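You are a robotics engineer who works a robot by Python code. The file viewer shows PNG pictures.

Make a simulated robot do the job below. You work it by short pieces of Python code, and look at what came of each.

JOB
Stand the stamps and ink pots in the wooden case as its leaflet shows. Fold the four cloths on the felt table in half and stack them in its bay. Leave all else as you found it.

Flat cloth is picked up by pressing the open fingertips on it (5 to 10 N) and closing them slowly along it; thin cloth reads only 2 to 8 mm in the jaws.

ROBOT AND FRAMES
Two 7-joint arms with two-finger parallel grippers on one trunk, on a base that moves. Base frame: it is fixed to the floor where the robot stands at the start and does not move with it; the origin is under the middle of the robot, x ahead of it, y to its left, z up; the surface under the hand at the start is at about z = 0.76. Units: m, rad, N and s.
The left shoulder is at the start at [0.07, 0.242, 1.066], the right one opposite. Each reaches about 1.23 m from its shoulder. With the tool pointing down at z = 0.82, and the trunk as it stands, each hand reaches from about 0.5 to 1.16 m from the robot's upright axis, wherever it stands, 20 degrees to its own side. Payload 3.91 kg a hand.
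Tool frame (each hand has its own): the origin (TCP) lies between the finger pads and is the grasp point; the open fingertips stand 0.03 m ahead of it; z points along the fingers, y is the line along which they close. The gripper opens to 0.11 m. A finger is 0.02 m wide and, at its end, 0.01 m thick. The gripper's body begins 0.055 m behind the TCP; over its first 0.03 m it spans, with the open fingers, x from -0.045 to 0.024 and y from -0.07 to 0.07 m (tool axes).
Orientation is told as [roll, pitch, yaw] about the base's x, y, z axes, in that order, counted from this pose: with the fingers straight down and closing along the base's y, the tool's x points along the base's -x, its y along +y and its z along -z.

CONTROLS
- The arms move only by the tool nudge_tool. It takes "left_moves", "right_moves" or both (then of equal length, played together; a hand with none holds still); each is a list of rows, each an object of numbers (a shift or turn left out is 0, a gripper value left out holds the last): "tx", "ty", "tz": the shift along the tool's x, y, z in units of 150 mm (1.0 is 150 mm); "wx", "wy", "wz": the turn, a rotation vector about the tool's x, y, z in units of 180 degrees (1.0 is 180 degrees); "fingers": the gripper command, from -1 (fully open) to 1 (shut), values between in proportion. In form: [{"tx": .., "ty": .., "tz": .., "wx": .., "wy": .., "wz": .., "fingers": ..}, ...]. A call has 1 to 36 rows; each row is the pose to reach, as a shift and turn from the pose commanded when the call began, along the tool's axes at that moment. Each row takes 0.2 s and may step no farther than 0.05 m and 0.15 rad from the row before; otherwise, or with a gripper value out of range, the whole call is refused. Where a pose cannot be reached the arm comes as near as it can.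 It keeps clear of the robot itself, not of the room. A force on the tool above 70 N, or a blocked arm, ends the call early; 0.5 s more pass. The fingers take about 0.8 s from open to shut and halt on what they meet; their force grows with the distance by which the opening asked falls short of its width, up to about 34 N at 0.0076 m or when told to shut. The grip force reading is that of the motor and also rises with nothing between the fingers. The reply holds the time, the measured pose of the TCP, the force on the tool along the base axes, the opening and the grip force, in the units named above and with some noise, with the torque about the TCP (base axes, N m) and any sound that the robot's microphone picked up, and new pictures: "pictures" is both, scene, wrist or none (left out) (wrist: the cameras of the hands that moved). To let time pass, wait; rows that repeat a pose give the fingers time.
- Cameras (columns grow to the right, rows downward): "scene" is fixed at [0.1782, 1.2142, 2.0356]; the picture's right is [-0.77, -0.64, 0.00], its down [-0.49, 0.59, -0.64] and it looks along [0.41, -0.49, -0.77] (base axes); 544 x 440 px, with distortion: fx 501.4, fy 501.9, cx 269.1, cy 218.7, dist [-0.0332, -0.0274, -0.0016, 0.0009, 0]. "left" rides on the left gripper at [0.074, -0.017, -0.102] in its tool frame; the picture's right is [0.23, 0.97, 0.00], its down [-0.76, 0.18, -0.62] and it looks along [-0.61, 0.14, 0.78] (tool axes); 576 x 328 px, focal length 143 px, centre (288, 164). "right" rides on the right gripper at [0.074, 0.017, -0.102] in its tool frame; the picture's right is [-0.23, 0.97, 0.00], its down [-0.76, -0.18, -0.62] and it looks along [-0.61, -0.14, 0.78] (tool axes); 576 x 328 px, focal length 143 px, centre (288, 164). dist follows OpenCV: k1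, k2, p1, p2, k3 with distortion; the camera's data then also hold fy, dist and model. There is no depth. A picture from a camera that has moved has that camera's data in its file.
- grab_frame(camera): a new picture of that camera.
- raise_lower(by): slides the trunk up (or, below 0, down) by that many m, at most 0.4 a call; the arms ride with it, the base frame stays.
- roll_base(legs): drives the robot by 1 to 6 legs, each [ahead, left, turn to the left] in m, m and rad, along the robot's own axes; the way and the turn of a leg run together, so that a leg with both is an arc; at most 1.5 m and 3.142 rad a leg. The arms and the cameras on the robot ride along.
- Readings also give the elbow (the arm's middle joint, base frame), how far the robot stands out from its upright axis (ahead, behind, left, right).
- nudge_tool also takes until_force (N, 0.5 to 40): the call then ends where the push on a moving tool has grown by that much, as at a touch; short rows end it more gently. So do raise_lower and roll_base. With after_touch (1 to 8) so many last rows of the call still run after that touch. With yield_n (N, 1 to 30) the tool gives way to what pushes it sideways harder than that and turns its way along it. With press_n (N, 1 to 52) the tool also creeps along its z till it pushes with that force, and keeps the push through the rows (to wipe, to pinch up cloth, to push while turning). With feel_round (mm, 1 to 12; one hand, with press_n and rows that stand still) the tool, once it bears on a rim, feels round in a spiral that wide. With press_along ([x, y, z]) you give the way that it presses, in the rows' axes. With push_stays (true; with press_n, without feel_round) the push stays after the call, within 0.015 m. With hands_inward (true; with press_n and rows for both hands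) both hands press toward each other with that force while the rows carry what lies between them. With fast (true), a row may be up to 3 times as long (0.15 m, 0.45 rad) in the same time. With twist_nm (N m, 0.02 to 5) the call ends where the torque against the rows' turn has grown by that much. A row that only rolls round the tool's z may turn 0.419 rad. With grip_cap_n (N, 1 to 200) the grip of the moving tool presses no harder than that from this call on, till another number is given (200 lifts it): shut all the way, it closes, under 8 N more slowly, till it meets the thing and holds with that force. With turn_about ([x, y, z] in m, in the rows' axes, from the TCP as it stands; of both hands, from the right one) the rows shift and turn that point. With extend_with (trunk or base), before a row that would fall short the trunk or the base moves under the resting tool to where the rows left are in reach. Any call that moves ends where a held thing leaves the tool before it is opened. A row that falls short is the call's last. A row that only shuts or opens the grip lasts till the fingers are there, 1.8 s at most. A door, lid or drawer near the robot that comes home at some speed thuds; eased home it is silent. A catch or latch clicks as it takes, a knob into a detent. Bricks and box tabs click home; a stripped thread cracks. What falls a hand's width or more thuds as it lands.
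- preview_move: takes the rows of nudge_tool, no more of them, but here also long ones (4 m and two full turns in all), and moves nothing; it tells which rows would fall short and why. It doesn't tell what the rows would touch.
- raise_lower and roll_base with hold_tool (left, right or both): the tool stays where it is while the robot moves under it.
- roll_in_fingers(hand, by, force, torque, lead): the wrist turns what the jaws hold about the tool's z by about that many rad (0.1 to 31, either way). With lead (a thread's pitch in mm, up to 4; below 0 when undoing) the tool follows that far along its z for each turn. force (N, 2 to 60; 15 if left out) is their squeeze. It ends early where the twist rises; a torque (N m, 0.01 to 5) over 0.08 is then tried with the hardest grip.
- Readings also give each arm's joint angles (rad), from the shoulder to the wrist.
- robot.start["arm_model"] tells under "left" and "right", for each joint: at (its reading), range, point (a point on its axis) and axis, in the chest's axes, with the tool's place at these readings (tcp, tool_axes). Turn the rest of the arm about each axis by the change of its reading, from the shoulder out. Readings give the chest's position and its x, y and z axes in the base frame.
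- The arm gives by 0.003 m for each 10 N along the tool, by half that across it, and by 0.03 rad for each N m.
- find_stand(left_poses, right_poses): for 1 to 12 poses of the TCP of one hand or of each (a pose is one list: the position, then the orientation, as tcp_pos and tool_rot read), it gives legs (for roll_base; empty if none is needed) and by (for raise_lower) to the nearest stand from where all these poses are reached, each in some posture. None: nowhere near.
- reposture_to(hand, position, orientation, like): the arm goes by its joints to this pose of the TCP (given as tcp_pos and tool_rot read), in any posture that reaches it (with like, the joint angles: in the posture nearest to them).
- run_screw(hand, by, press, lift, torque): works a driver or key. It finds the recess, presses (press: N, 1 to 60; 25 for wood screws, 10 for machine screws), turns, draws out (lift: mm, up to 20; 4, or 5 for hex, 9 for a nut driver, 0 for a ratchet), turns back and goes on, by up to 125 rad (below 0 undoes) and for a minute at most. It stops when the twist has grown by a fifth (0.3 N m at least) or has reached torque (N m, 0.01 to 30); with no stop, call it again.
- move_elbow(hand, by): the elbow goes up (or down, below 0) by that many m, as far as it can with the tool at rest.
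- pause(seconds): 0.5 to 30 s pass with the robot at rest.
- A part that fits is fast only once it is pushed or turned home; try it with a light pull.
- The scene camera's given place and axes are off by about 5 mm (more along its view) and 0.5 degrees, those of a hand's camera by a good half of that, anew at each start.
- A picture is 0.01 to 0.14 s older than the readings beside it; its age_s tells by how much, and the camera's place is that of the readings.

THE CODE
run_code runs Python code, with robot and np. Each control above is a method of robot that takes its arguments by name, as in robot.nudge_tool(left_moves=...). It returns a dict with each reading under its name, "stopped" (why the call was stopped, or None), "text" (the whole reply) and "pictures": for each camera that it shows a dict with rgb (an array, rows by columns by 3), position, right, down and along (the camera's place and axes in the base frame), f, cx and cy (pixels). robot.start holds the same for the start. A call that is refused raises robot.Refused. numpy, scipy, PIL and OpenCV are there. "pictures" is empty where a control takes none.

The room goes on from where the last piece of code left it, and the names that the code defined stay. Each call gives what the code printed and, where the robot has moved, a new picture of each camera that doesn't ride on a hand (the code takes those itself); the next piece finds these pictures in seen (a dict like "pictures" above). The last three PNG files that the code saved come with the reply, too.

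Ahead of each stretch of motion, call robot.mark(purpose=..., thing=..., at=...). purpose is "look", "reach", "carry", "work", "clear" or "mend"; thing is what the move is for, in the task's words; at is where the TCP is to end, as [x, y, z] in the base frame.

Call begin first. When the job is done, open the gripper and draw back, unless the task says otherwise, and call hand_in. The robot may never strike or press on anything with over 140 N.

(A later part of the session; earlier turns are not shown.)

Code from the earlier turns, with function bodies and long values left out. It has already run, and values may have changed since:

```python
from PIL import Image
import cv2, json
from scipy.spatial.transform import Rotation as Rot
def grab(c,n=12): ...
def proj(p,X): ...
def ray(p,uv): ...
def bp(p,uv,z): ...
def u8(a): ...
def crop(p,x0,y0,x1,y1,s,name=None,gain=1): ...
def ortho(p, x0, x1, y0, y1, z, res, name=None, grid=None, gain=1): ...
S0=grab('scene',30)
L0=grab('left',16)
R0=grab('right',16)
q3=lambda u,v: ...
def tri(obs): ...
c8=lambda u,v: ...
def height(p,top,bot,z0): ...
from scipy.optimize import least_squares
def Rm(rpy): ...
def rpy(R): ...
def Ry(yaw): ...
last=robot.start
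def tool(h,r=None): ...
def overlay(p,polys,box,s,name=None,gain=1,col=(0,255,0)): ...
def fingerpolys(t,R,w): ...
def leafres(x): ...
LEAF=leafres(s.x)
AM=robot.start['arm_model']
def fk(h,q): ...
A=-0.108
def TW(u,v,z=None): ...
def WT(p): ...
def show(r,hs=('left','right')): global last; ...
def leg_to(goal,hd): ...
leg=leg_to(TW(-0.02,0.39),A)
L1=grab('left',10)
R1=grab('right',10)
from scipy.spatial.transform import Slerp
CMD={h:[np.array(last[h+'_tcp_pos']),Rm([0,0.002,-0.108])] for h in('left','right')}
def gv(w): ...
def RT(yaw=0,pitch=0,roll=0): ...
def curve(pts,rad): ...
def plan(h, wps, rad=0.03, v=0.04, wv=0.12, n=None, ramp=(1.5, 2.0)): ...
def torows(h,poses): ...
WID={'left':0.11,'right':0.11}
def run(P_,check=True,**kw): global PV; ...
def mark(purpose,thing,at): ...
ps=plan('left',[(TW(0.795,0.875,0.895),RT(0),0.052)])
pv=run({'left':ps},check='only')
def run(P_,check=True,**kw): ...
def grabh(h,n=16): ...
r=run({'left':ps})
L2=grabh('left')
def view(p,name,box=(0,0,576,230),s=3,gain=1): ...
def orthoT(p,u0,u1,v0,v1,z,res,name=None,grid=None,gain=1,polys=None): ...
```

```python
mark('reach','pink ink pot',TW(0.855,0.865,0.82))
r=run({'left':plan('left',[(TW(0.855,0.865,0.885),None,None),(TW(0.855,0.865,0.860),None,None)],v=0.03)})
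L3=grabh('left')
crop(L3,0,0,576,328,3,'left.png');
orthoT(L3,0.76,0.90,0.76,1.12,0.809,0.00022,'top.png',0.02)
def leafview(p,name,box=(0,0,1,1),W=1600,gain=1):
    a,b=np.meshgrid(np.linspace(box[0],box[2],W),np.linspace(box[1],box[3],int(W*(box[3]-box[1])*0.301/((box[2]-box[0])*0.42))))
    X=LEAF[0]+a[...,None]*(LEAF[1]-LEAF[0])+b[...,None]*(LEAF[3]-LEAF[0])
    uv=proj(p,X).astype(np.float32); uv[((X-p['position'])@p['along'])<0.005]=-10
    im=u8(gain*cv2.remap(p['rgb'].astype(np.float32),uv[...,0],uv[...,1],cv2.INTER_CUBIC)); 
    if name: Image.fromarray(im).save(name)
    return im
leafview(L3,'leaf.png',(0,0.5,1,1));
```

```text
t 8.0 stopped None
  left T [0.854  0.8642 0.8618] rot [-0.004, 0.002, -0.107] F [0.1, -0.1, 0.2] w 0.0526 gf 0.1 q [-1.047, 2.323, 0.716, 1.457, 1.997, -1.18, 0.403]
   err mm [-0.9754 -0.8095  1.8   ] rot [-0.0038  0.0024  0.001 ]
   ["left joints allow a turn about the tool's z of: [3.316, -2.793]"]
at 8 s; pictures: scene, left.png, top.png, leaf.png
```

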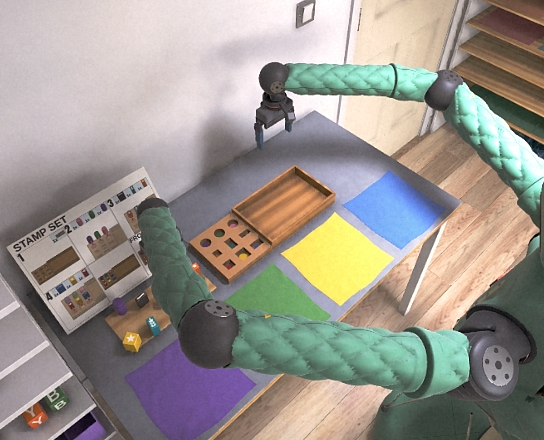

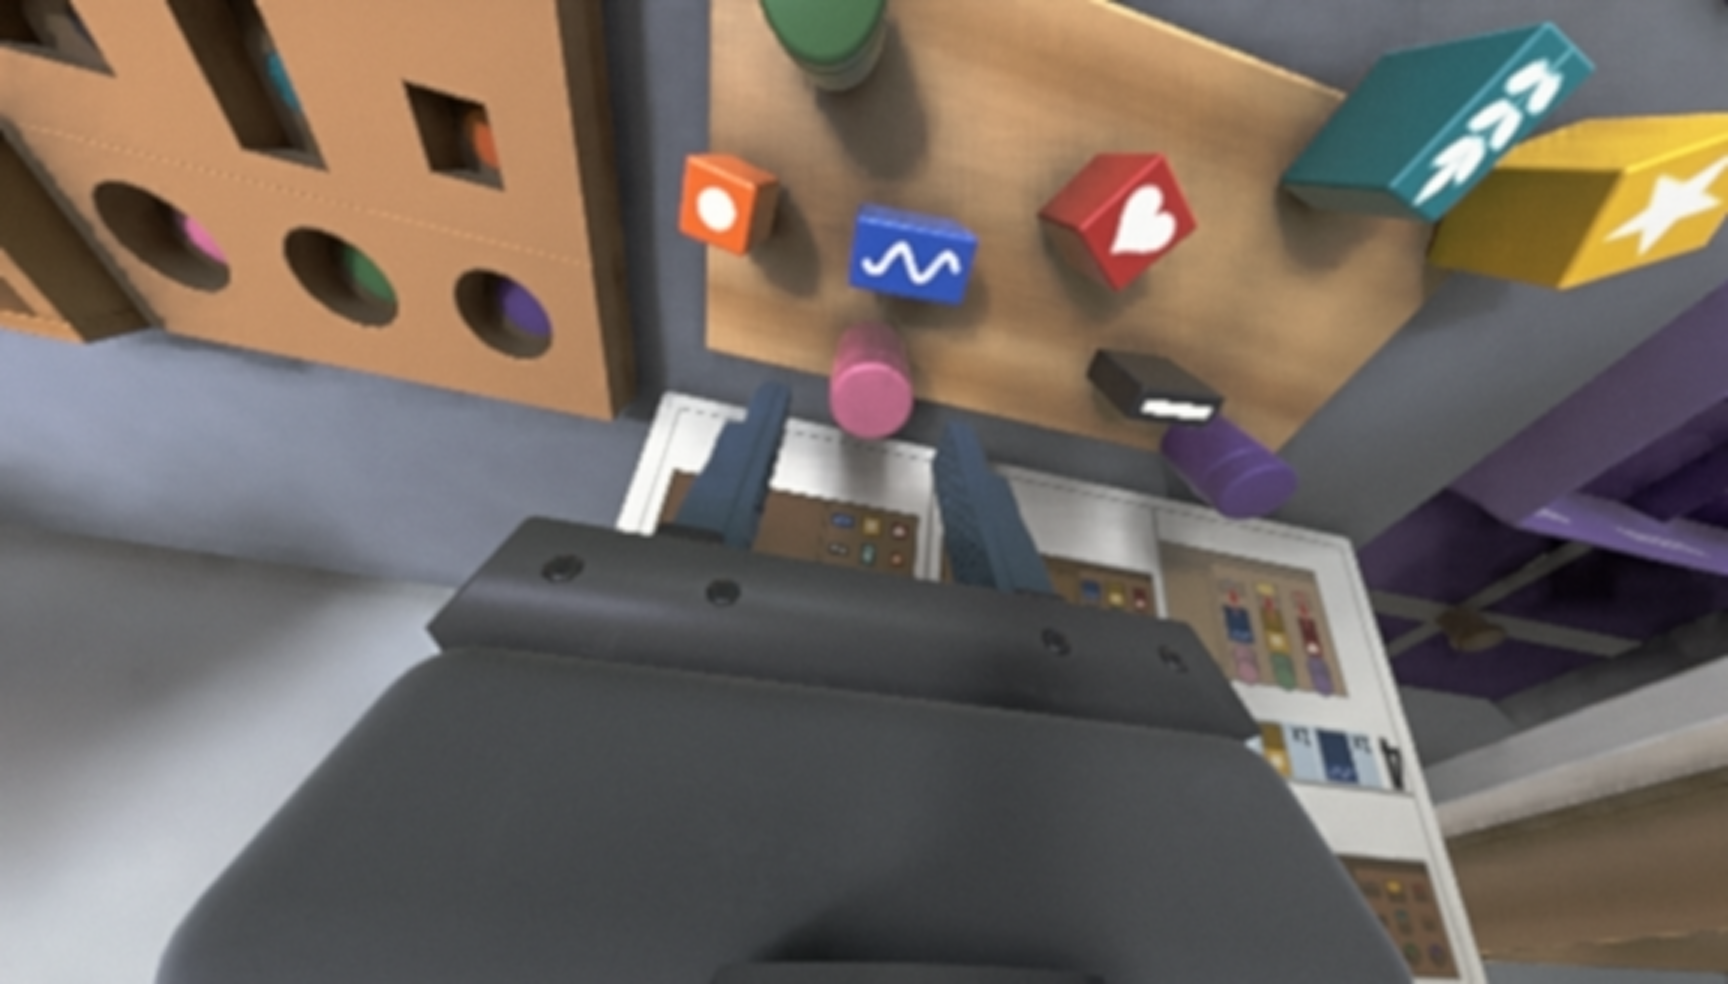

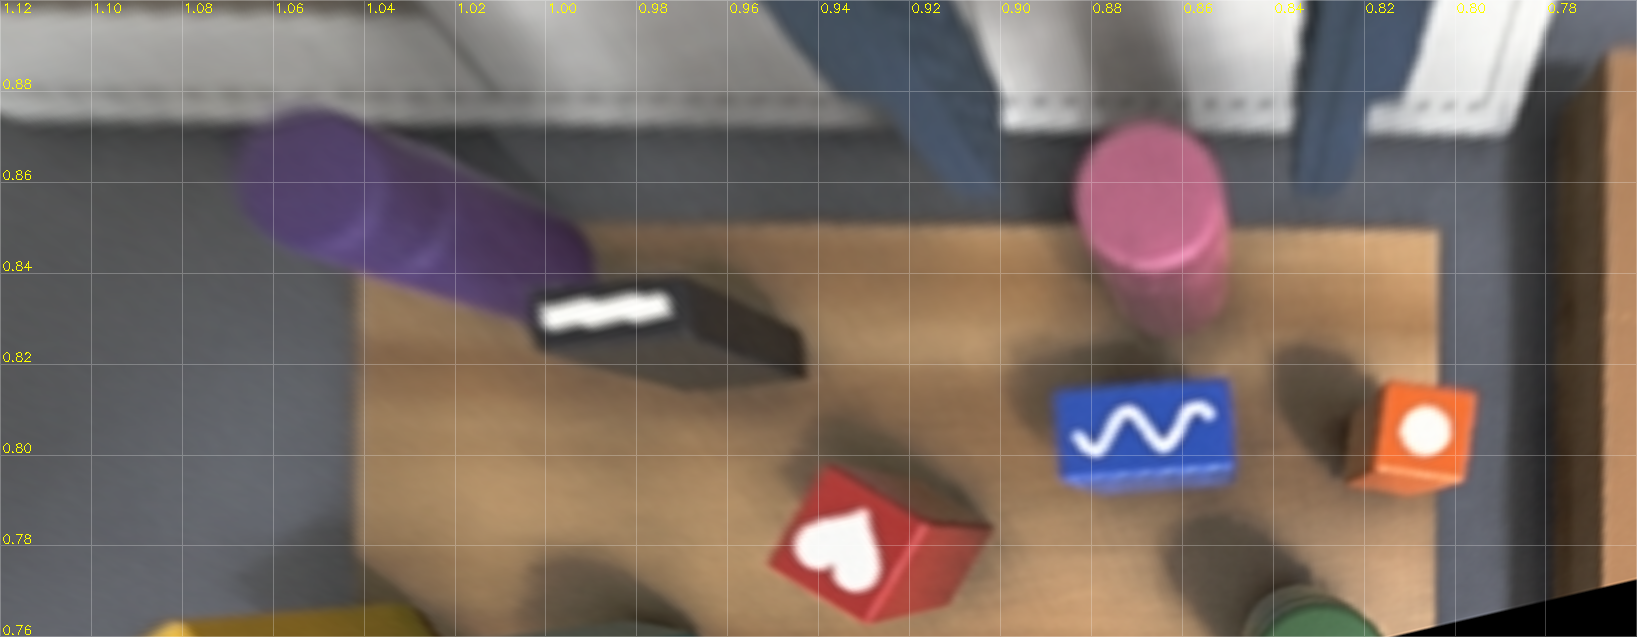

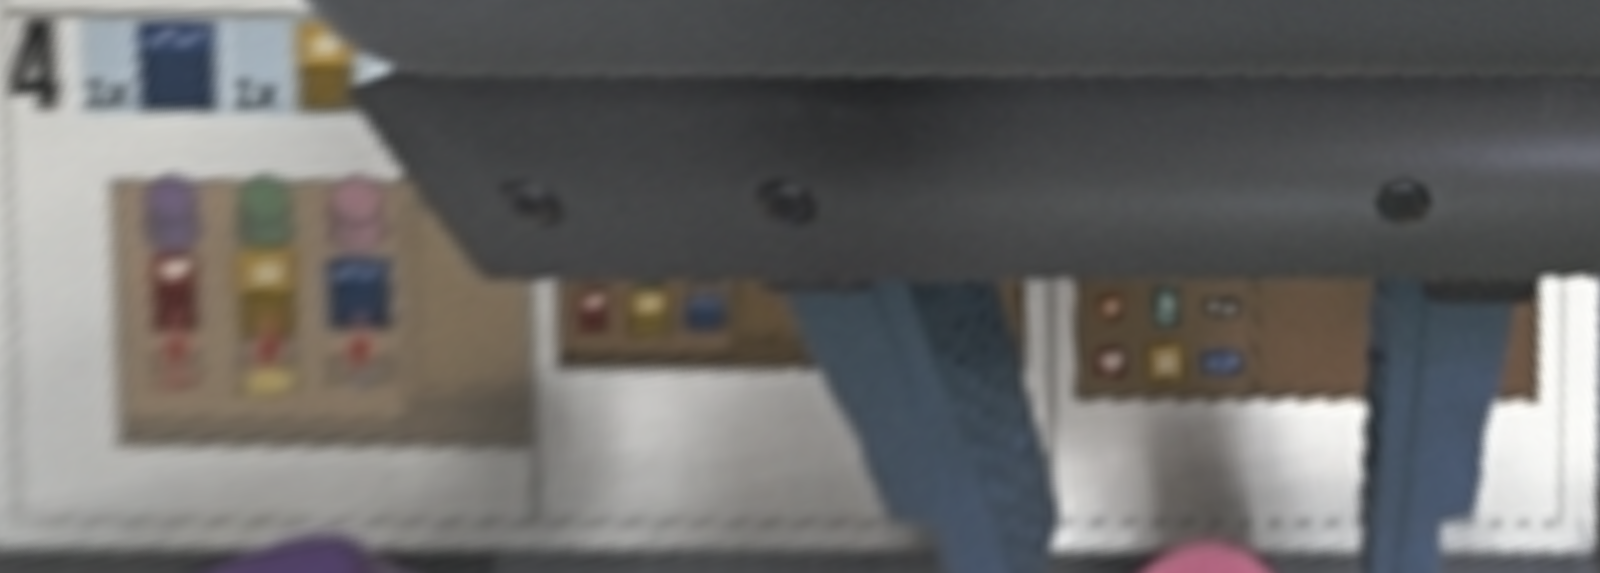

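```python
from scipy.ndimage import map_coordinates, gaussian_filter1d
RA=Rot.from_euler('z',A).as_matrix()
def T2W(P_): return np.asarray(P_)@RA.T
def corr(p,d,dv=None):
    # d: shift (camera axes) and turn (camera axes)
    q=dict(p); M=np.c_[p['right'],p['down'],p['along']]
    U,_,Vt=np.linalg.svd(M); M=U@Vt
    pos=p['position']+M@d[:3]; M2=M@Rot.from_rotvec(d[3:6]).as_matrix()
    if dv is not None: pos=pos+dv[:3]; M2=Rot.from_rotvec(dv[3:]).as_matrix()@M2
    q['position']=pos; q['right'],q['down'],q['along']=M2.T
    return q
PK=dict(purple=(1,1),green=(1,0),pink=(1,-1),orange=(0,1),teal=(0,0),black=(0,-1),red=(-1,1),yellow=(-1,0),blue=(-1,-1))
PN=list(PK)
PS0=dict(purple=(.035,.035),green=(.035,.035),pink=(.035,.035),orange=(.023,.023),teal=(.039,.025),black=(.017,.037),red=(.029,.029),yellow=(.037,.037),blue=(.023,.041))
def outline(round_,su,sv,n=6):
    if round_:
        a=np.linspace(0,2*np.pi,4*n,endpoint=False); N=np.c_[np.cos(a),np.sin(a)]; return N*su/2,N
    t=np.linspace(-.32,.32,n); o=np.ones(n)
    P_=np.r_[np.c_[o*.5,t],np.c_[-o*.5,t],np.c_[t,o*.5],np.c_[t,-o*.5]]*[su,sv]
    N=np.r_[np.c_[o,0*o],np.c_[-o,0*o],np.c_[0*o,o],np.c_[0*o,-o]]
    return P_,N
def R2(a): return np.array([[np.cos(a),-np.sin(a)],[np.sin(a),np.cos(a)]])
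def pocket_c(c,n): return c[:2]+R2(c[2])@(np.array(PK[n])*c[4])
def pocket_pts(c,sizes,n):
    P_,N=outline(PK[n][0]==1,*sizes[PN.index(n)])
    P_=pocket_c(c,n)+P_@R2(c[2]).T; N=N@R2(c[2]).T
    return T2W(np.c_[P_,np.full(len(P_),c[3])]),T2W(np.c_[N,0*N[:,0]])
def lin(p):
    if 'lin' not in p: p['lin']=p['rgb'].astype(np.float64)
    return p['lin']
def find_edges(p,pc,X,N,rng=2.5,mode='pocket',thr=8):
    uv=proj(pc,X); T_=np.cross([0,0,1.],N); t=proj(pc,X+1e-4*T_)-uv; t/=np.linalg.norm(t,axis=1)[:,None]
    n=np.c_[-t[:,1],t[:,0]]; sg=np.sign(((proj(pc,X+1e-4*N)-uv)*n).sum(1)); n*=sg[:,None]
    s=np.arange(-rng-1,rng+1.01,0.1); im=lin(p); H_,W_=im.shape[:2]
    Q=uv[:,None]+s[None,:,None]*n[:,None]
    prof=np.stack([sum(map_coordinates(im[...,k],[Q[...,1]+o*t[:,1:2],Q[...,0]+o*t[:,0:1]],order=3,mode='nearest') for o in(-.7,0,.7))/3 for k in range(3)],-1)
    g=gaussian_filter1d(prof,4,axis=1,order=1)*10
    G=g[...,0] if mode=='pocket' else np.linalg.norm(g,axis=2)
    j=G[:,10:-10].argmax(1)+10; val=G[np.arange(len(j)),j]
    ok=(j>10)&(j<len(s)-11)&(val>thr)&(uv[:,0]>4)&(uv[:,0]<W_-5)&(uv[:,1]>4)&(uv[:,1]<H_-5)&(((X-pc['position'])@pc['along'])>0.02)
    if mode=='pocket':
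        o=prof[np.arange(len(j)),np.minimum(j+15,len(s)-1)]; i_=prof[np.arange(len(j)),np.maximum(j-15,0)]
        ok&=(o[:,0]>o[:,2]*1.25)&(o[:,0]>o[:,1]*1.1)&(i_.max(1)-i_.min(1)<50)&(i_[:,0]>=i_[:,1]-3)&(i_[:,1]>=i_[:,2]-6)
    return uv+s[j][:,None]*n,n,ok
CAM={'left':np.zeros(6),'right':np.zeros(6),'scene':np.zeros(6)}
CASE=np.array([0.8095,0.6595,-0.003,0.783,0.057]); SIZES=np.array([PS0[n] for n in PN])
VIEWS={'L2':(L2,'left',PN),'L3':(L3,'left',['purple','green','pink','orange','teal','black']),'R1':(R1,'right',['purple','green']),'S0':(S0,'scene',PN)}
DV={}
def cam(p,k=None): return corr(p,CAM[p.get('h','scene')],DV.get(k))
R1['h']='right';R0['h']='right';L0['h']='left';L1['h']='left'
PTS=[]  # (view name, pixel, point id)
PT0={}
def blob(p,X,rad=0.016,k=None):
    # white symbol centroid on a level face
    t=WT(X); res=0.0002; pc=cam(p,k)
    a=orthoT(pc,t[0]-rad,t[0]+rad,t[1]-rad,t[1]+rad,t[2],res).astype(float).min(2)
    m=(a>(a.max()+np.percentile(a,25))/2).astype(np.uint8)
    yy,xx=np.nonzero(m); c=np.array([t[0]+rad-yy.mean()*res,t[1]+rad-xx.mean()*res,t[2]])
    return proj(pc,T2W(c)),c
def adjust(iters=3,rng=2.5):
    global CASE,SIZES
    vn=list(VIEWS); pid=list(PT0)
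    for it in range(iters):
        E={(k,n):find_edges(p,cam(p,k),*pocket_pts(CASE,SIZES,n),rng=rng) for k,(p,h,ns) in VIEWS.items() for n in ns}
        def un(x):
            return dict(left=x[0:6],right=x[6:12],scene=x[12:18]),x[18:23],x[23:41].reshape(9,2),x[41:41+6*len(vn)].reshape(-1,6),x[41+6*len(vn):].reshape(-1,3)
        def res(x,sp=False):
            C,c,sz,dv,pt=un(x); out=[]; st={}
            pp={n:pocket_pts(c,sz,n)[0] for n in PN}; pcs={}
            for i,k in enumerate(vn):
                p,h,ns=VIEWS[k]; pc=pcs[k]=corr(p,C[h],dv[i]); rr=[np.zeros(0)]
                for n in ns:
                    uv,nn,ok=E[k,n]; rr.append(((proj(pc,pp[n])-uv)*nn).sum(1)[ok])
                rr=np.concatenate(rr); st[k]=(len(rr),round(float(np.sqrt((rr**2).mean())),2) if len(rr) else 0); out.append(rr/0.35)
                out.append(dv[i]/(np.r_[[.0004]*3,[.0012]*3] if h!='scene' else 1e-5))
            e=[proj(pcs[k],T2W(pt[pid.index(j)]))-uv for k,uv,j in PTS]
            if e: out.append(np.ravel(e)/0.2); st['pts']=round(float(np.sqrt((np.ravel(e)**2).mean())),2)
            out+=[C['left']/np.r_[[.002]*3,[.005]*3],C['right']/np.r_[[.002]*3,[.005]*3],C['scene']/np.r_[.004,.004,.008,[.008]*3],(sz-np.array([PS0[n] for n in PN])).ravel()/0.002]
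            return st if sp else np.concatenate(out)
        x0=np.r_[CAM['left'],CAM['right'],CAM['scene'],CASE,SIZES.ravel(),np.ravel([DV.get(k,np.zeros(6)) for k in vn]),np.ravel([PT0[j] for j in pid])]
        s=least_squares(res,x0,loss='soft_l1',x_scale=0.001,max_nfev=25)
        C,CASE,SIZES,dv,pt=un(s.x); CAM.update(C); DV.update(dict(zip(vn,dv))); PT0.update(dict(zip(pid,pt)))
    sd=np.sqrt(np.diag(np.linalg.inv(s.jac.T@s.jac)))
    print(res(s.x,True)); print('cam',{k:np.round(v*1000,1) for k,v in CAM.items()},'sd',np.round(sd[:6]*1000,1)); print('case',CASE,'sd',sd[18:23]); print({n:np.round(z*1000,1).tolist() for n,z in zip(PN,SIZES)})
    print({j:np.round(v,4).tolist() for j,v in PT0.items()})
for n,uv,rad in [('orange',(0.806,0.806),.009),('blue',(0.806,0.868),.018),('red',(0.779,0.934),.013),('black',(0.832,0.986),.017),('teal',(0.741,1.012),.018),('yellow',(0.741,1.084),.016)]:
    PT0[n]=np.r_[uv,0.809]
    for k in (['L2','L3'] if n not in('yellow',) else ['L2']):
        px,c=blob(VIEWS[k][0],TW(*uv,0.809),rad); print(n,k,c); PTS.append((k,px,n))
    uvs=dict(black=(365,772),teal=(457,980),orange=(797,527),blue=(667,622),yellow=(285,1108),red=(567,772))[n]
    px,c=blob(S0,bp(S0,c8(*uvs),0.809),rad); print(n,'S',c); PTS.append(('S0',px,n))
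import time; t0=time.time(); adjust(); print(time.time()-t0)
```

```text
orange L2 [0.8063 0.8061 0.809 ]
orange L3 [0.8053 0.8064 0.809 ]
orange S [0.8024 0.8054 0.809 ]
blue L2 [0.807  0.8674 0.809 ]
blue L3 [0.8058 0.8684 0.809 ]
blue S [0.8024 0.8677 0.809 ]
red L2 [0.7807 0.9337 0.809 ]
red L3 [0.7791 0.9349 0.809 ]
red S [0.7762 0.9302 0.809 ]
black L2 [0.8327 0.9856 0.809 ]
black L3 [0.8316 0.9869 0.809 ]
black S [0.827  0.9805 0.809 ]
teal L2 [0.74   1.0117 0.809 ]
teal L3 [0.7381 1.0137 0.809 ]
teal S [0.7367 1.0059 0.809 ]
yellow L2 [0.7408 1.0832 0.809 ]
yellow S [0.7374 1.0749 0.809 ]
{'L2': (172, 0.15), 'L3': (101, 0.16), 'R1': (36, 0.15), 'S0': (160, 0.1), 'pts': 0.11}
cam {'left': array([ 0.3, -0.6,  2.7, -0.3, -0.6, -5.1]), 'right': array([-0.5,  1.1, -3. ,  0.2,  1.7,  2.3]), 'scene': array([ 0.2,  1. ,  2.9,  1.9, -3. ,  1.7])} sd [1.7 1.8 3.4 1.6 2.5 3. ]
case [ 0.8101  0.6635 -0.004   0.7854  0.0562] sd [0.0025 0.0016 0.0036 0.0034 0.0003]
{'purple': [34.0, 35.0], 'green': [34.0, 35.0], 'pink': [34.2, 35.0], 'orange': [22.3, 22.2], 'teal': [38.3, 24.3], 'black': [16.4, 36.2], 'red': [28.4, 28.3], 'yellow': [36.4, 36.3], 'blue': [22.4, 40.3]}
{'orange': [0.8062, 0.8075, 0.8106], 'blue': [0.8065, 0.8679, 0.8101], 'red': [0.7802, 0.9318, 0.8114], 'black': [0.8307, 0.9822, 0.8114], 'teal': [0.7404, 1.0075, 0.8113], 'yellow': [0.7408, 1.0763, 0.8117]}
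13.024707078933716
at 8 s; pictures: none, as the robot has not moved
```

```python
from scipy.spatial import ConvexHull
def body(x,round_):
    # x: u,v,yaw,su,sv,z0,z1  (table frame)
    if round_: a=np.linspace(0,2*np.pi,48,endpoint=False); P_=np.c_[np.cos(a),np.sin(a)]*x[3]/2
    else: P_=np.array([[1,1],[-1,1],[-1,-1],[1,-1]])*x[3:5]/2
    P_=x[:2]+P_@R2(x[2]).T
    return T2W(np.r_[np.c_[P_,np.full(len(P_),x[5])],np.c_[P_,np.full(len(P_),x[6])]])
def hull2(pc,V):
    uv=proj(pc,V); return uv[ConvexHull(uv).vertices]
def sdist(Hh,Q):
    e=np.roll(Hh,-1,0)-Hh; n=np.c_[e[:,1],-e[:,0]]/np.linalg.norm(e,axis=1)[:,None]
    return (np.einsum('qhk,hk->qh',Q[:,None]-Hh[None],n)).max(1)
def sil_edges(p,Hh,rng,step=1.5,thr=7,excl=()):
    e=np.roll(Hh,-1,0)-Hh; L=np.linalg.norm(e,axis=1); cs=np.r_[0,np.cumsum(L)]; ss=np.arange(0,cs[-1],step); i=np.searchsorted(cs,ss,'right')-1
    t=e[i]/L[i,None]; uv=Hh[i]+t*(ss-cs[i])[:,None]; n=np.c_[t[:,1],-t[:,0]]
    keep=np.ones(len(uv),bool)
    if len(Hh)<=8: keep=(ss-cs[i]>1.5)&(cs[i+1]-ss>1.5)
    s=np.arange(-rng-.3,rng+.31,0.1); Q=uv[:,None]+s[None,:,None]*n[:,None]
    if 'spl' not in p:
        from scipy.ndimage import spline_filter
        p['spl']=[spline_filter(p['rgb'][...,k].astype(float)) for k in range(3)]
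    s2=np.arange(-rng-1.5,rng+1.51,0.1); Q=uv[:,None]+s2[None,:,None]*n[:,None]
    prof=np.stack([map_coordinates(p['spl'][k],[Q[...,1],Q[...,0]],order=3,mode='nearest',prefilter=False) for k in range(3)],-1)
    G=np.linalg.norm(gaussian_filter1d(prof,4,axis=1,order=1)*10,axis=2)[:,15:-15]; s2=s2[15:-15]
    j=G.argmax(1); H_,W_=p['rgb'].shape[:2]
    ok=keep&(j>0)&(j<len(s2)-1)&(G.max(1)>thr)&(uv[:,0]>3)&(uv[:,0]<W_-4)&(uv[:,1]>3)&(uv[:,1]<H_-4)
    Q=uv+s2[j][:,None]*n
    for E in excl: ok&=sdist(E,Q)>1.5
    return Q[ok]
def fitbody(x0,sig,round_,views,rngs=(3,2,1.5),name=None,excl=None):
    x=np.array(x0,float); sig=np.array(sig,float)
    for rng in rngs:
        Qs=[sil_edges(p,hull2(pc,body(x,round_)),rng,excl=(excl[i] if excl else ())) for i,(p,pc) in enumerate(views)]
        f=lambda y:np.concatenate([sdist(hull2(pc,body(y,round_)),Q)/0.3 for (p,pc),Q in zip(views,Qs)]+[(y-x0)/sig])
        s=least_squares(f,x,loss='cauchy',x_scale=[.001,.001,.03,.001,.001,.001,.001]); x=s.x
    ims=[]
    for (p,pc),Q in zip(views,Qs):
        Hh=hull2(pc,body(x,round_)); c=Hh.mean(0); hw=int(max(np.ptp(Hh,axis=0))/2+8); sc=400/(2*hw)
        M=np.array([[sc,0,-(c[0]-hw)*sc],[0,sc,-(c[1]-hw)*sc]]); im=u8(cv2.warpAffine(p['rgb'],M,(400,400),flags=cv2.INTER_CUBIC)*1.15)
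        cv2.polylines(im,[np.round((Hh@M[:,:2].T+M[:,2])*16).astype(np.int32)],True,(0,255,0),1,cv2.LINE_AA,4)
        for q in Q: cv2.circle(im,tuple(int(round(z)) for z in M[:,:2]@q+M[:,2]),1,(255,255,0),-1)
        ims.append(im)
    return x,np.concatenate(ims,1),np.median(np.abs(s.fun))*0.3
OB=dict(pink=[.8565,.8665,0,.032,.032],green=[.7545,.829,0,.032,.032],purple=[.859,1.040,0,.032,.032],orange=[.8062,.8075,-.12,.020,.020],blue=[.8065,.868,.08,.020,.038],red=[.780,.932,-.57,.026,.026],black=[.8307,.9822,.09,.014,.034],teal=[.7404,1.0075,-.17,.036,.022],yellow=[.7408,1.0763,.59,.034,.034])
ROUND=('pink','green','purple'); ims=[]
for n in OB:
    x0=np.r_[OB[n][:5],0.766,0.811]
    x,im,e=fitbody(x0,[.003,.003,.1 if n not in ROUND else 1e-4,.002,.002,.003,.003],n in ROUND,[(L2,cam(L2,'L2')),(L3,cam(L3,'L3'))])
    OB[n]=x; print(n,x,round(e,2)); ims.append(im)
ims.append(ims[0]*0)
Image.fromarray(np.concatenate([np.concatenate(ims[i:i+2],1) for i in range(0,6,2)],0)).save('fit.png')
Image.fromarray(np.concatenate([np.concatenate(ims[i:i+2],1) for i in range(6,10,2)],0)).save('fit2.png')
overlay(cam(L3,'L3'),fingerpolys(*tool('left'),0.0526),(215,105,365,205),9,'left.png',1.4);
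```

```text
pink [0.8546 0.8666 0.     0.0317 0.032  0.7655 0.8125] 0.19
green [0.7542 0.8303 0.     0.0318 0.032  0.7664 0.8116] 0.14
purple [ 0.8566  1.0398 -0.      0.0308  0.032   0.7676  0.8147] 0.19
orange [ 0.806   0.8079 -0.1391  0.0193  0.0197  0.7684  0.8115] 0.11
blue [0.8061 0.8676 0.0758 0.0195 0.0375 0.7689 0.8114] 0.1
red [ 0.7816  0.9311 -0.5343  0.0252  0.0251  0.7683  0.8104] 0.08
black [0.8302 0.9813 0.1291 0.0125 0.0326 0.7697 0.8061] 0.1
teal [ 0.7406  1.0085 -0.1554  0.0356  0.02    0.7662  0.8107] 0.16
yellow [0.7416 1.0763 0.6075 0.0331 0.0338 0.7683 0.8119] 0.11
at 8 s; pictures: fit.png, fit2.png, left.png
```

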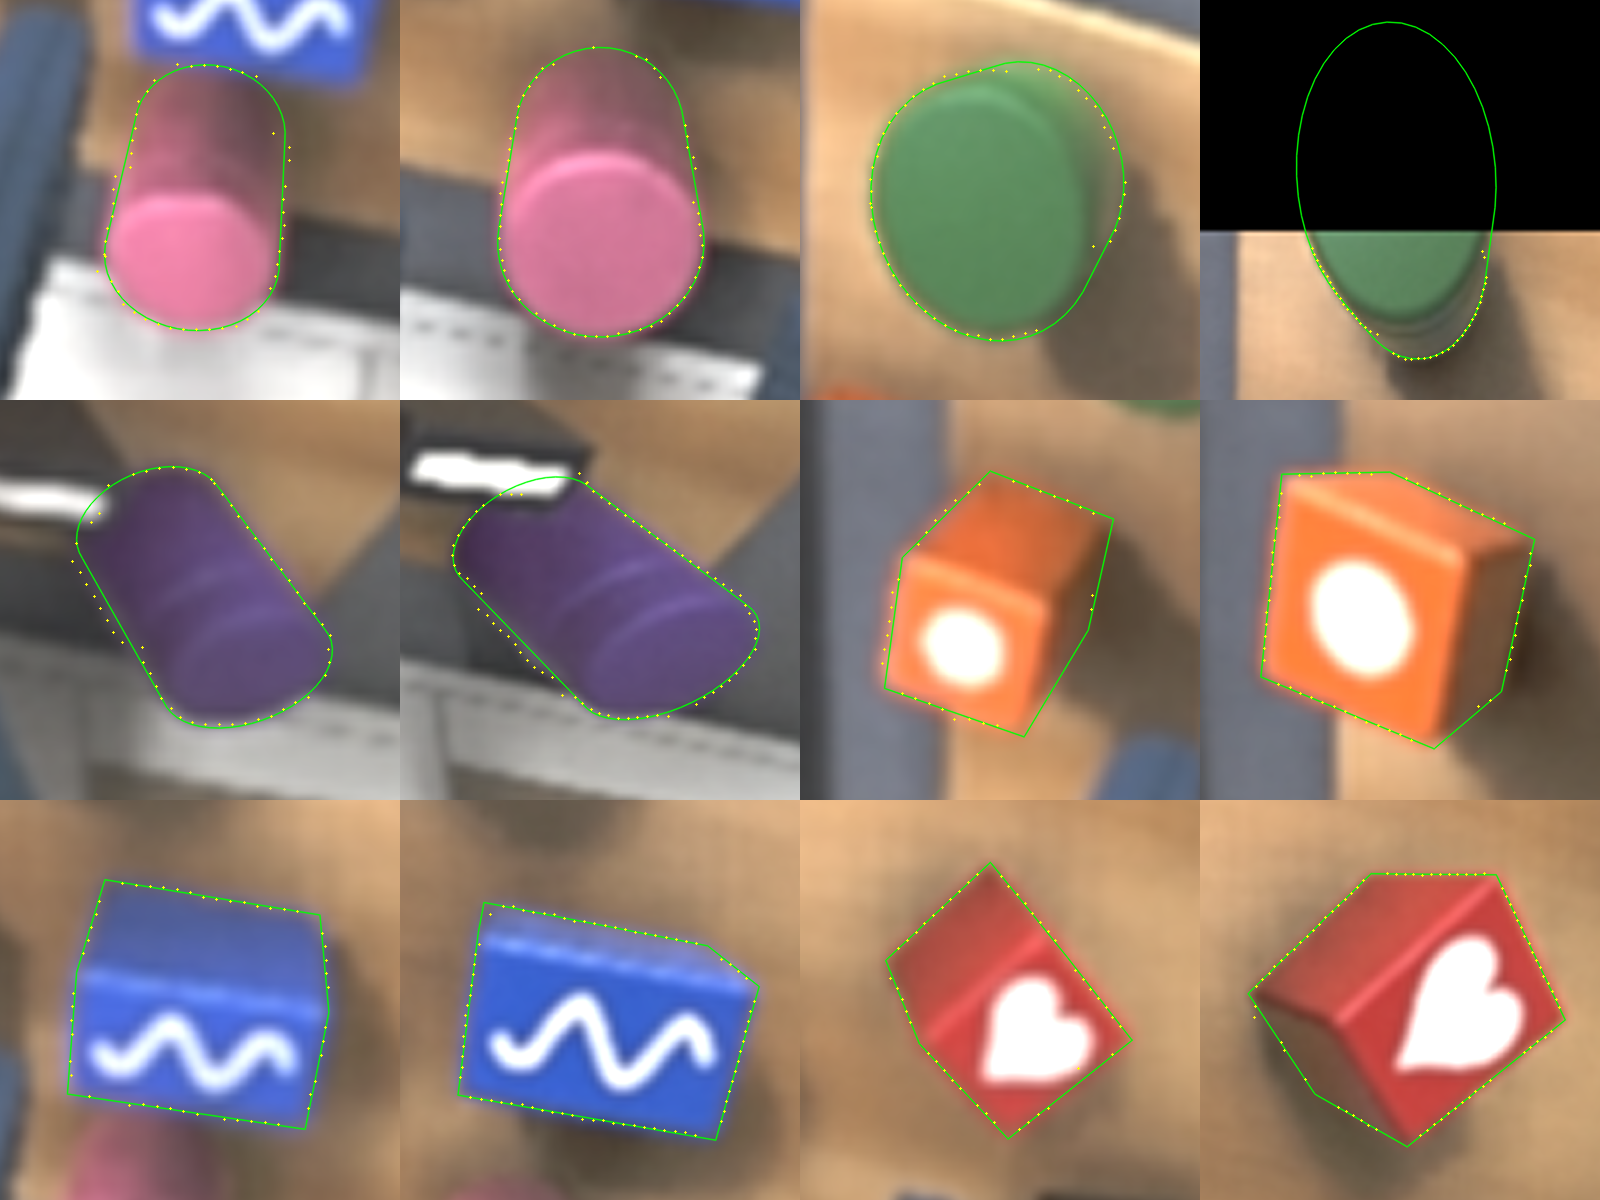

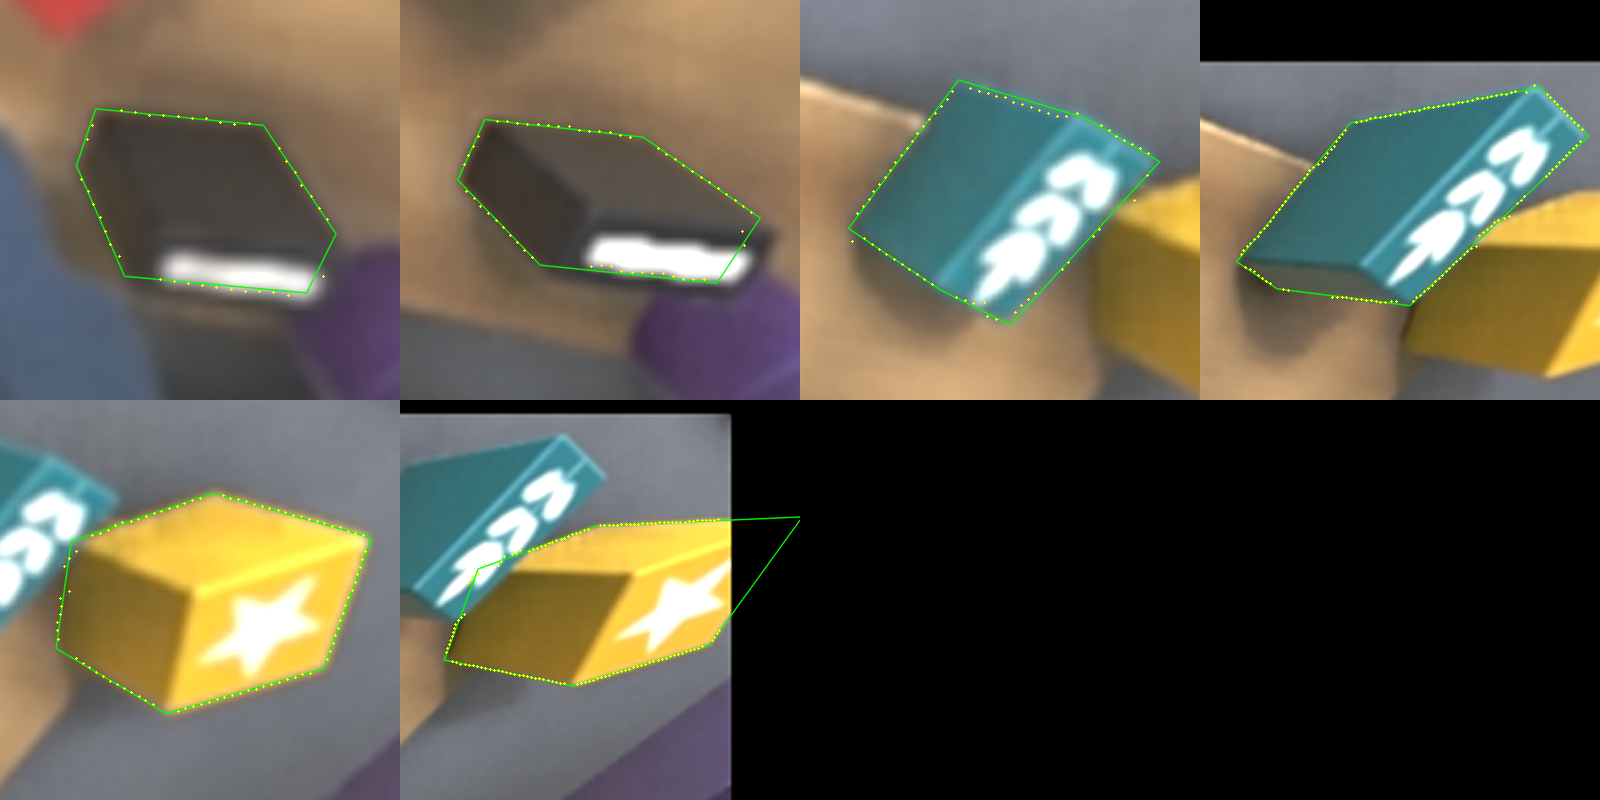

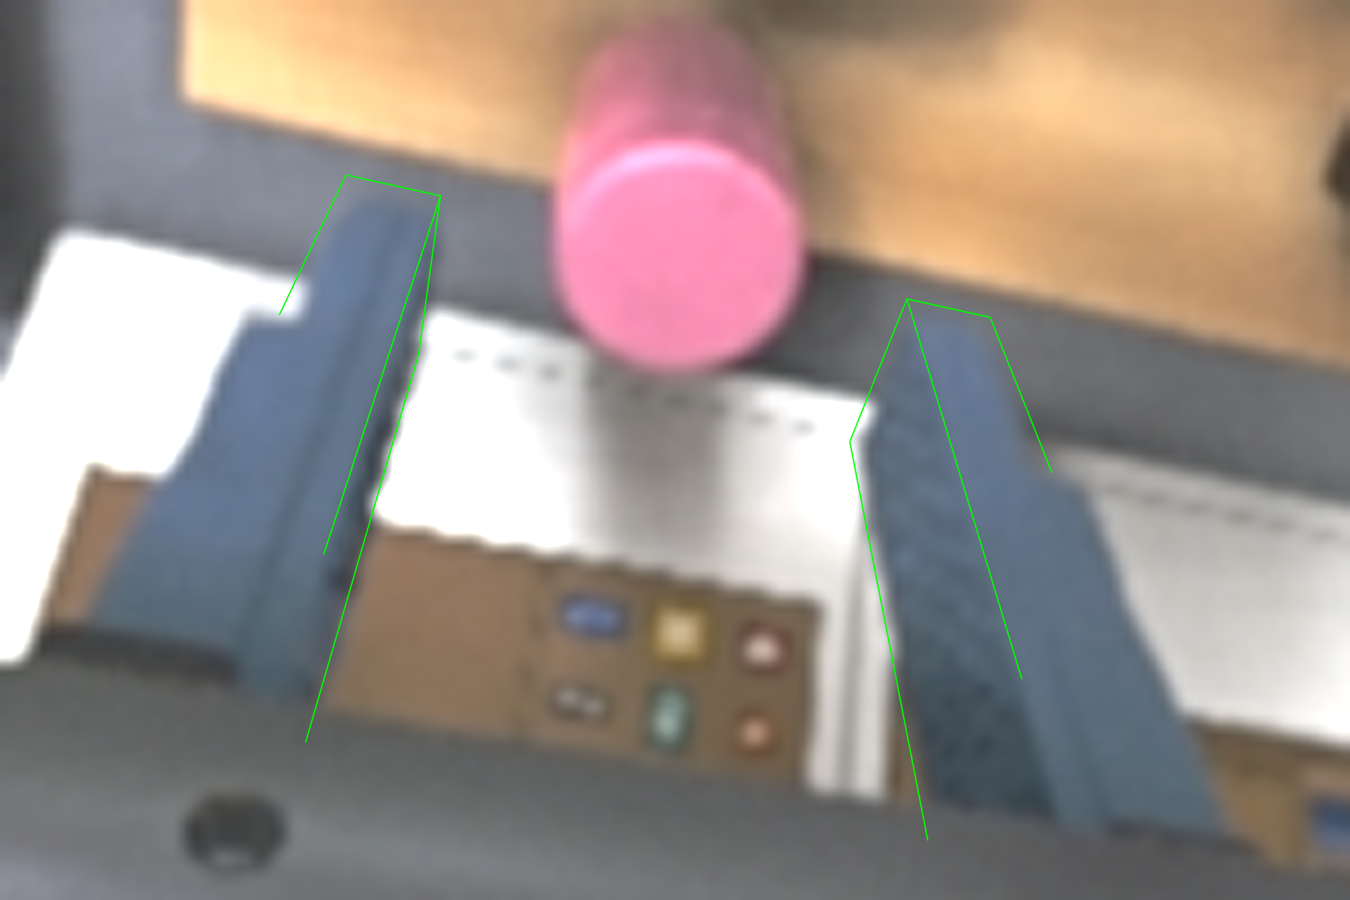

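```python
def sync(*hs):
    for h in hs: CMD[h]=list(tool(h))
def grip_rows(ps,w,n=1): return ps+[(ps[-1][0],ps[-1][1],w)]*n
SZ=dict(pink=(.032,.032),green=(.032,.032),purple=(.032,.032),orange=(.020,.020),blue=(.020,.038),red=(.026,.026),black=(.014,.034),teal=(.036,.022),yellow=(.034,.034))
ZG=0.8245
sync('left')
g=TW(0.8548,0.8665,ZG)
mark('reach','pink ink pot',g)
ps=plan('left',[(g,RT(0),None)],v=0.015)
r=run({'left':grip_rows(ps,0.027,2)})
L4=grabh('left')
def inhand_views(p,k=None): return [(p,cam(p,k))]
def fingerhulls(pc,w,h='left'):
    t,R=tool(h); out=[]
    for s in(-1,1):
        V=np.array([[x,s*(w/2+y),z] for x in(-.01,.01) for y in(0,.012) for z in(-.05,.03)])
        out.append(hull2(pc,t+V@R.T))
    return out
x0=OB['pink'].copy(); x0[3]=0.0317
x,im,e=fitbody(x0,[.003,.003,1e-4,.0003,.001,.0003,.0003],True,inhand_views(L4),excl=[fingerhulls(cam(L4),0.03)])
print(x,e,'tcp',WT(tool('left')[0])); Image.fromarray(im).save('fit.png')
crop(L4,0,0,576,328,3,'left.png');
```

```text
t 10.4 stopped None
  left T [0.8546 0.8666 0.8242] rot [0.0, -0.002, -0.107] F [-0.2, 0.2, 0.2] w 0.0306 gf 17.1 q [-1.091, 2.328, 0.705, 1.45, 1.981, -1.131, 0.405]
   err mm [-0.228   0.0633 -0.3   ] rot [-0.0002 -0.002   0.001 ]
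   ["left joints allow a turn about the tool's z of: [3.316, -2.793]"]
[0.8553 0.868  0.     0.0319 0.032  0.7655 0.8126] 0.22130759815509451 tcp [0.8546 0.8666 0.8242]
at 10 s; pictures: scene, fit.png, left.png
```

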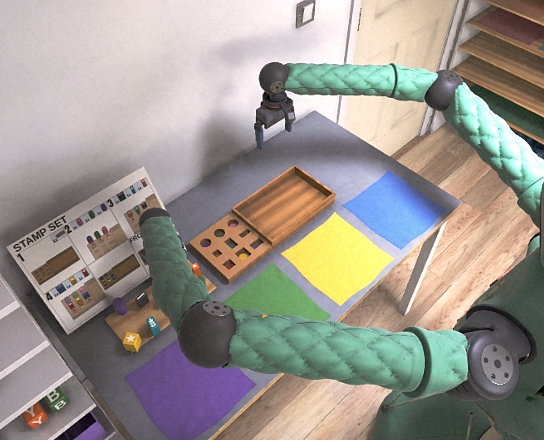

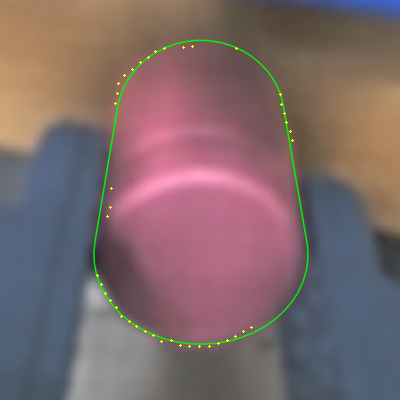

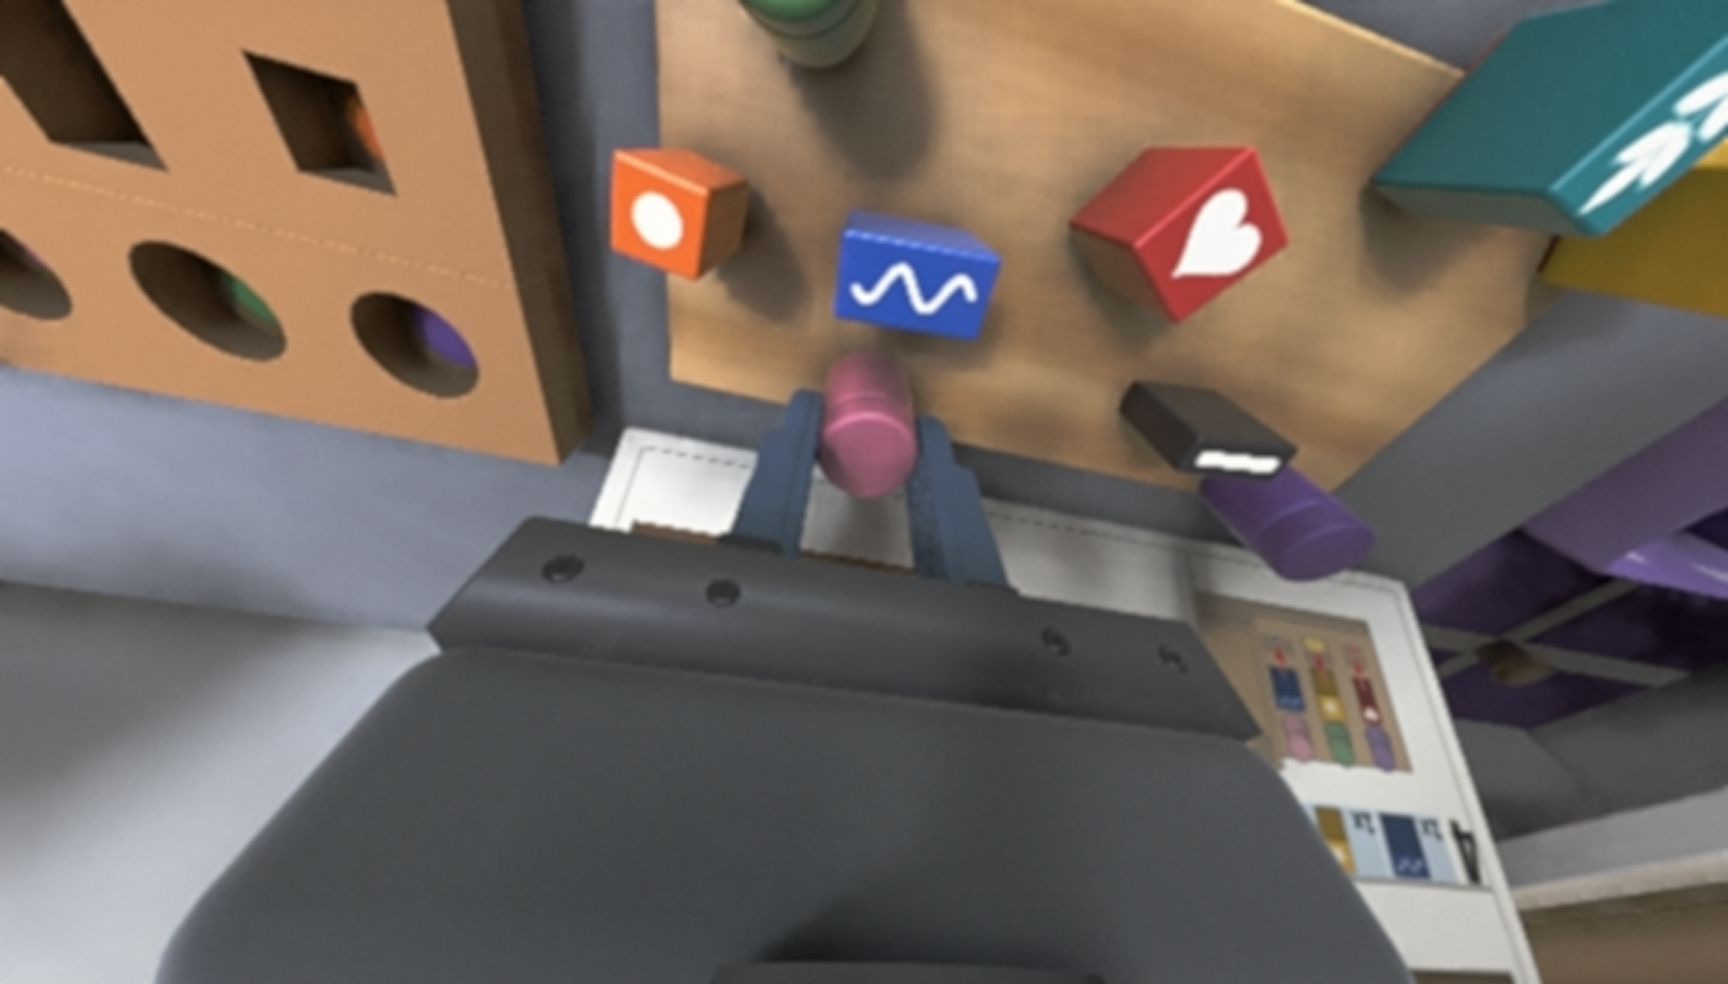

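```python
VIEWS['L4']=(L4,'left',['purple','green','orange','teal'])
sync('left')
p0=WT(CMD['left'][0]); pc_=pocket_c(CASE,'pink')+[0,-0.001]
mark('carry','pink ink pot',TW(*pc_,ZG))
ps=plan('left',[(TW(p0[0],p0[1],0.875),RT(0),None),(TW(*pc_,0.875),RT(-1.05),None),(TW(*pc_,0.852),None,None)],rad=0.035,v=0.035)
r=run({'left':ps})
L5=grabh('left')
crop(L5,0,0,576,328,3,'left.png');
VIEWS['L5']=(L5,'left',['purple','green','orange','teal','black','red','yellow','blue'])
adjust(3,3)
def pocket_polys(ns=PN):
    out=[]
    for n in ns:
        x=np.r_[pocket_c(CASE,n),CASE[2],SIZES[PN.index(n)],CASE[3],CASE[3]]; V=body(x,n in ROUND); V=V[:len(V)//2]; out.append(np.r_[V,V[:1]])
    return out
overlay(cam(L5,'L5'),pocket_polys(),(150,0,450,200),5,'ov.png');
```

```text
PREVIEW left hand would fall short: row 12, 13 (row 12: joint 1, 2 at its end (1 is at the shoulder); short by 0.023 m and 0.017 rad; another posture of the arm reaches the last pose; with extend_with the robot looks for a place from which the rows are in reach)
Traceback (most recent call last):
  File "code12", line 7, in <module>
    r=run({'left':ps})
  File "code7", line 7, in run
    if 'every row is in reach' not in pv['text']: print('PREVIEW',pv['text']); raise RuntimeError('preview')
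                                                                               ^^^^^^^^^^^^^^^^^^^^^^^^^^^^^
RuntimeError: preview
at 10 s; pictures: scene
```

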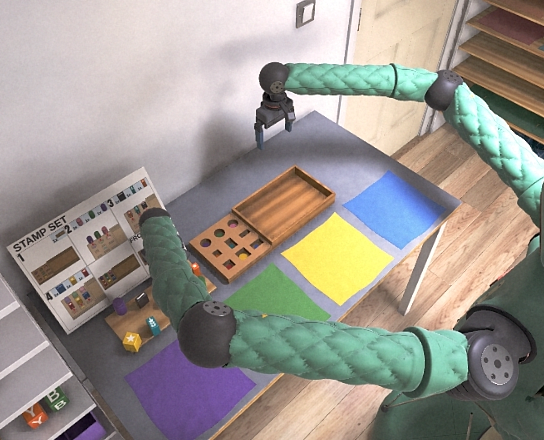

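```python
print(last['left_elbow'],last['chest position'],last['trunk travel left (down, up)'])
def rod(a,t):
    K=np.array([[0,-a[2],a[1]],[a[2],0,-a[0]],[-a[1],a[0],0]]); return np.eye(3)+np.sin(t)*K+(1-np.cos(t))*K@K
AMN={h:{k:np.array(v,float) for k,v in AM[h].items()} for h in AM}
def fkj(h,q):
    m=AMN[h]; R=np.eye(3); t=np.zeros(3); pts=np.zeros((7,3)); ax=np.zeros((7,3))
    for i in range(7):
        p0=m['point'][i]; a=m['axis'][i]/np.linalg.norm(m['axis'][i]); pts[i]=R@p0+t; ax[i]=R@a
        Ri=rod(a,q[i]-m['at'][i]); t=t+R@(p0-Ri@p0); R=R@Ri
    p=R@m['tcp']+t
    return p,R@m['tool_axes'].T,pts,np.r_[np.cross(ax,p-pts).T,ax.T]
def ik(h,p,R,q0,it=80):
    q=np.array(q0,float); lo,hi=AMN[h]['range'].T
    for i in range(it):
        p1,R1_,pts,J=fkj(h,q); e=np.r_[p-p1,Rot.from_matrix(R@R1_.T).as_rotvec()]
        g=np.maximum(0,0.35-(q-lo))-np.maximum(0,0.35-(hi-q))
        Ji=J.T@np.linalg.inv(J@J.T+1e-5*np.eye(6)); dq=Ji@e+(np.eye(7)-Ji@J)@g*(0.5 if i<it-8 else 0)
        q=q+dq*min(1,0.25/max(np.abs(dq).max(),1e-9))
    return q,np.linalg.norm(e),np.minimum(q-lo,hi-q).min(),pts
def margin(h,P_,yaw,stand,q0):
    bu,bv,hd,dz=stand; Rb=Rot.from_euler('z',hd).as_matrix()
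    p=Rb.T@(np.array(P_)-[bu,bv,1.0656+dz])-[0.016,0,0]; R=Rb.T@Ry(yaw)
    q,e,m,pts=ik(h,p,R,q0,50)
    return (m if e<2e-3 else -9),q,pts
ql=last['left_joint angles']; qr=last['right_joint angles']
print(margin('left',(0.8546,0.8666,0.8242),0,(-0.023,0.394,0,0),ql)[:2])
tg=[((0.866,0.607,0.823),-1.05),((0.81,0.607,0.823),-1.57),((0.754,0.607,0.823),-1.57),((0.866,0.663,0.823),0),((0.857,1.04,0.87),0),((0.742,1.076,0.823),0.6),((0.78,0.93,0.823),1.0),((0.83,0.98,0.823),-1.5)]
for st in [(-0.023,0.394,0,0),(-0.023,0.394,0,-0.1),(-0.023,0.394,0,-0.2),(-0.023,0.28,0,0),(0.05,0.28,0,0),(0.05,0.2,0,0),(-0.023,0.394,-0.2,0),(0.0,0.3,0,-0.1),(0.0,0.3,0,-0.2)]:
    print(st,[round(margin('left',P_,y,st,ql)[0],2) for P_,y in tg])
```

```text
[0.513, 0.962, 1.221] [0.0329, 0.3946, 1.0655] [-0.511, 0.429]
(np.float64(0.10528449113830685), array([-1.0466,  2.4099,  0.535 ,  1.4277,  2.1314, -1.0353,  0.3294]))
(-0.023, 0.394, 0, 0) [np.float64(-0.06), np.float64(-0.01), np.float64(0.05), np.float64(-0.01), np.float64(0.15), np.float64(0.32), np.float64(0.24), np.float64(0.16)]
(-0.023, 0.394, 0, -0.1) [np.float64(-0.03), np.float64(0.03), np.float64(0.09), np.float64(0.03), np.float64(0.24), np.float64(0.38), np.float64(0.34), np.float64(0.26)]
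(-0.023, 0.394, 0, -0.2) [np.float64(-0.01), np.float64(0.06), np.float64(0.13), np.float64(0.05), np.float64(0.27), np.float64(0.48), np.float64(0.35), np.float64(0.31)]
(-0.023, 0.28, 0, 0) [np.float64(0.04), np.float64(0.1), np.float64(0.16), np.float64(0.06), np.float64(0.09), np.float64(0.28), np.float64(0.26), np.float64(0.14)]
(0.05, 0.28, 0, 0) [np.float64(0.12), np.float64(0.18), np.float64(0.24), np.float64(0.15), np.float64(0.27), np.float64(0.38), np.float64(0.35), np.float64(0.29)]
(0.05, 0.2, 0, 0) [np.float64(0.16), np.float64(0.24), np.float64(0.31), np.float64(0.19), np.float64(0.19), np.float64(0.34), np.float64(0.35), np.float64(0.25)]
(-0.023, 0.394, -0.2, 0) [np.float64(0.14), np.float64(0.2), np.float64(0.25), np.float64(0.18), np.float64(0.35), np.float64(0.56), np.float64(0.49), np.float64(0.34)]
(0.0, 0.3, 0, -0.1) [np.float64(0.09), np.float64(0.16), np.float64(0.23), np.float64(0.14), np.float64(0.26), np.float64(0.4), np.float64(0.38), np.float64(0.3)]
(0.0, 0.3, 0, -0.2) [np.float64(0.12), np.float64(0.19), np.float64(0.27), np.float64(0.17), np.float64(0.3), np.float64(0.5), np.float64(0.44), np.float64(0.34)]
at 10 s; pictures: none, as the robot has not moved
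```

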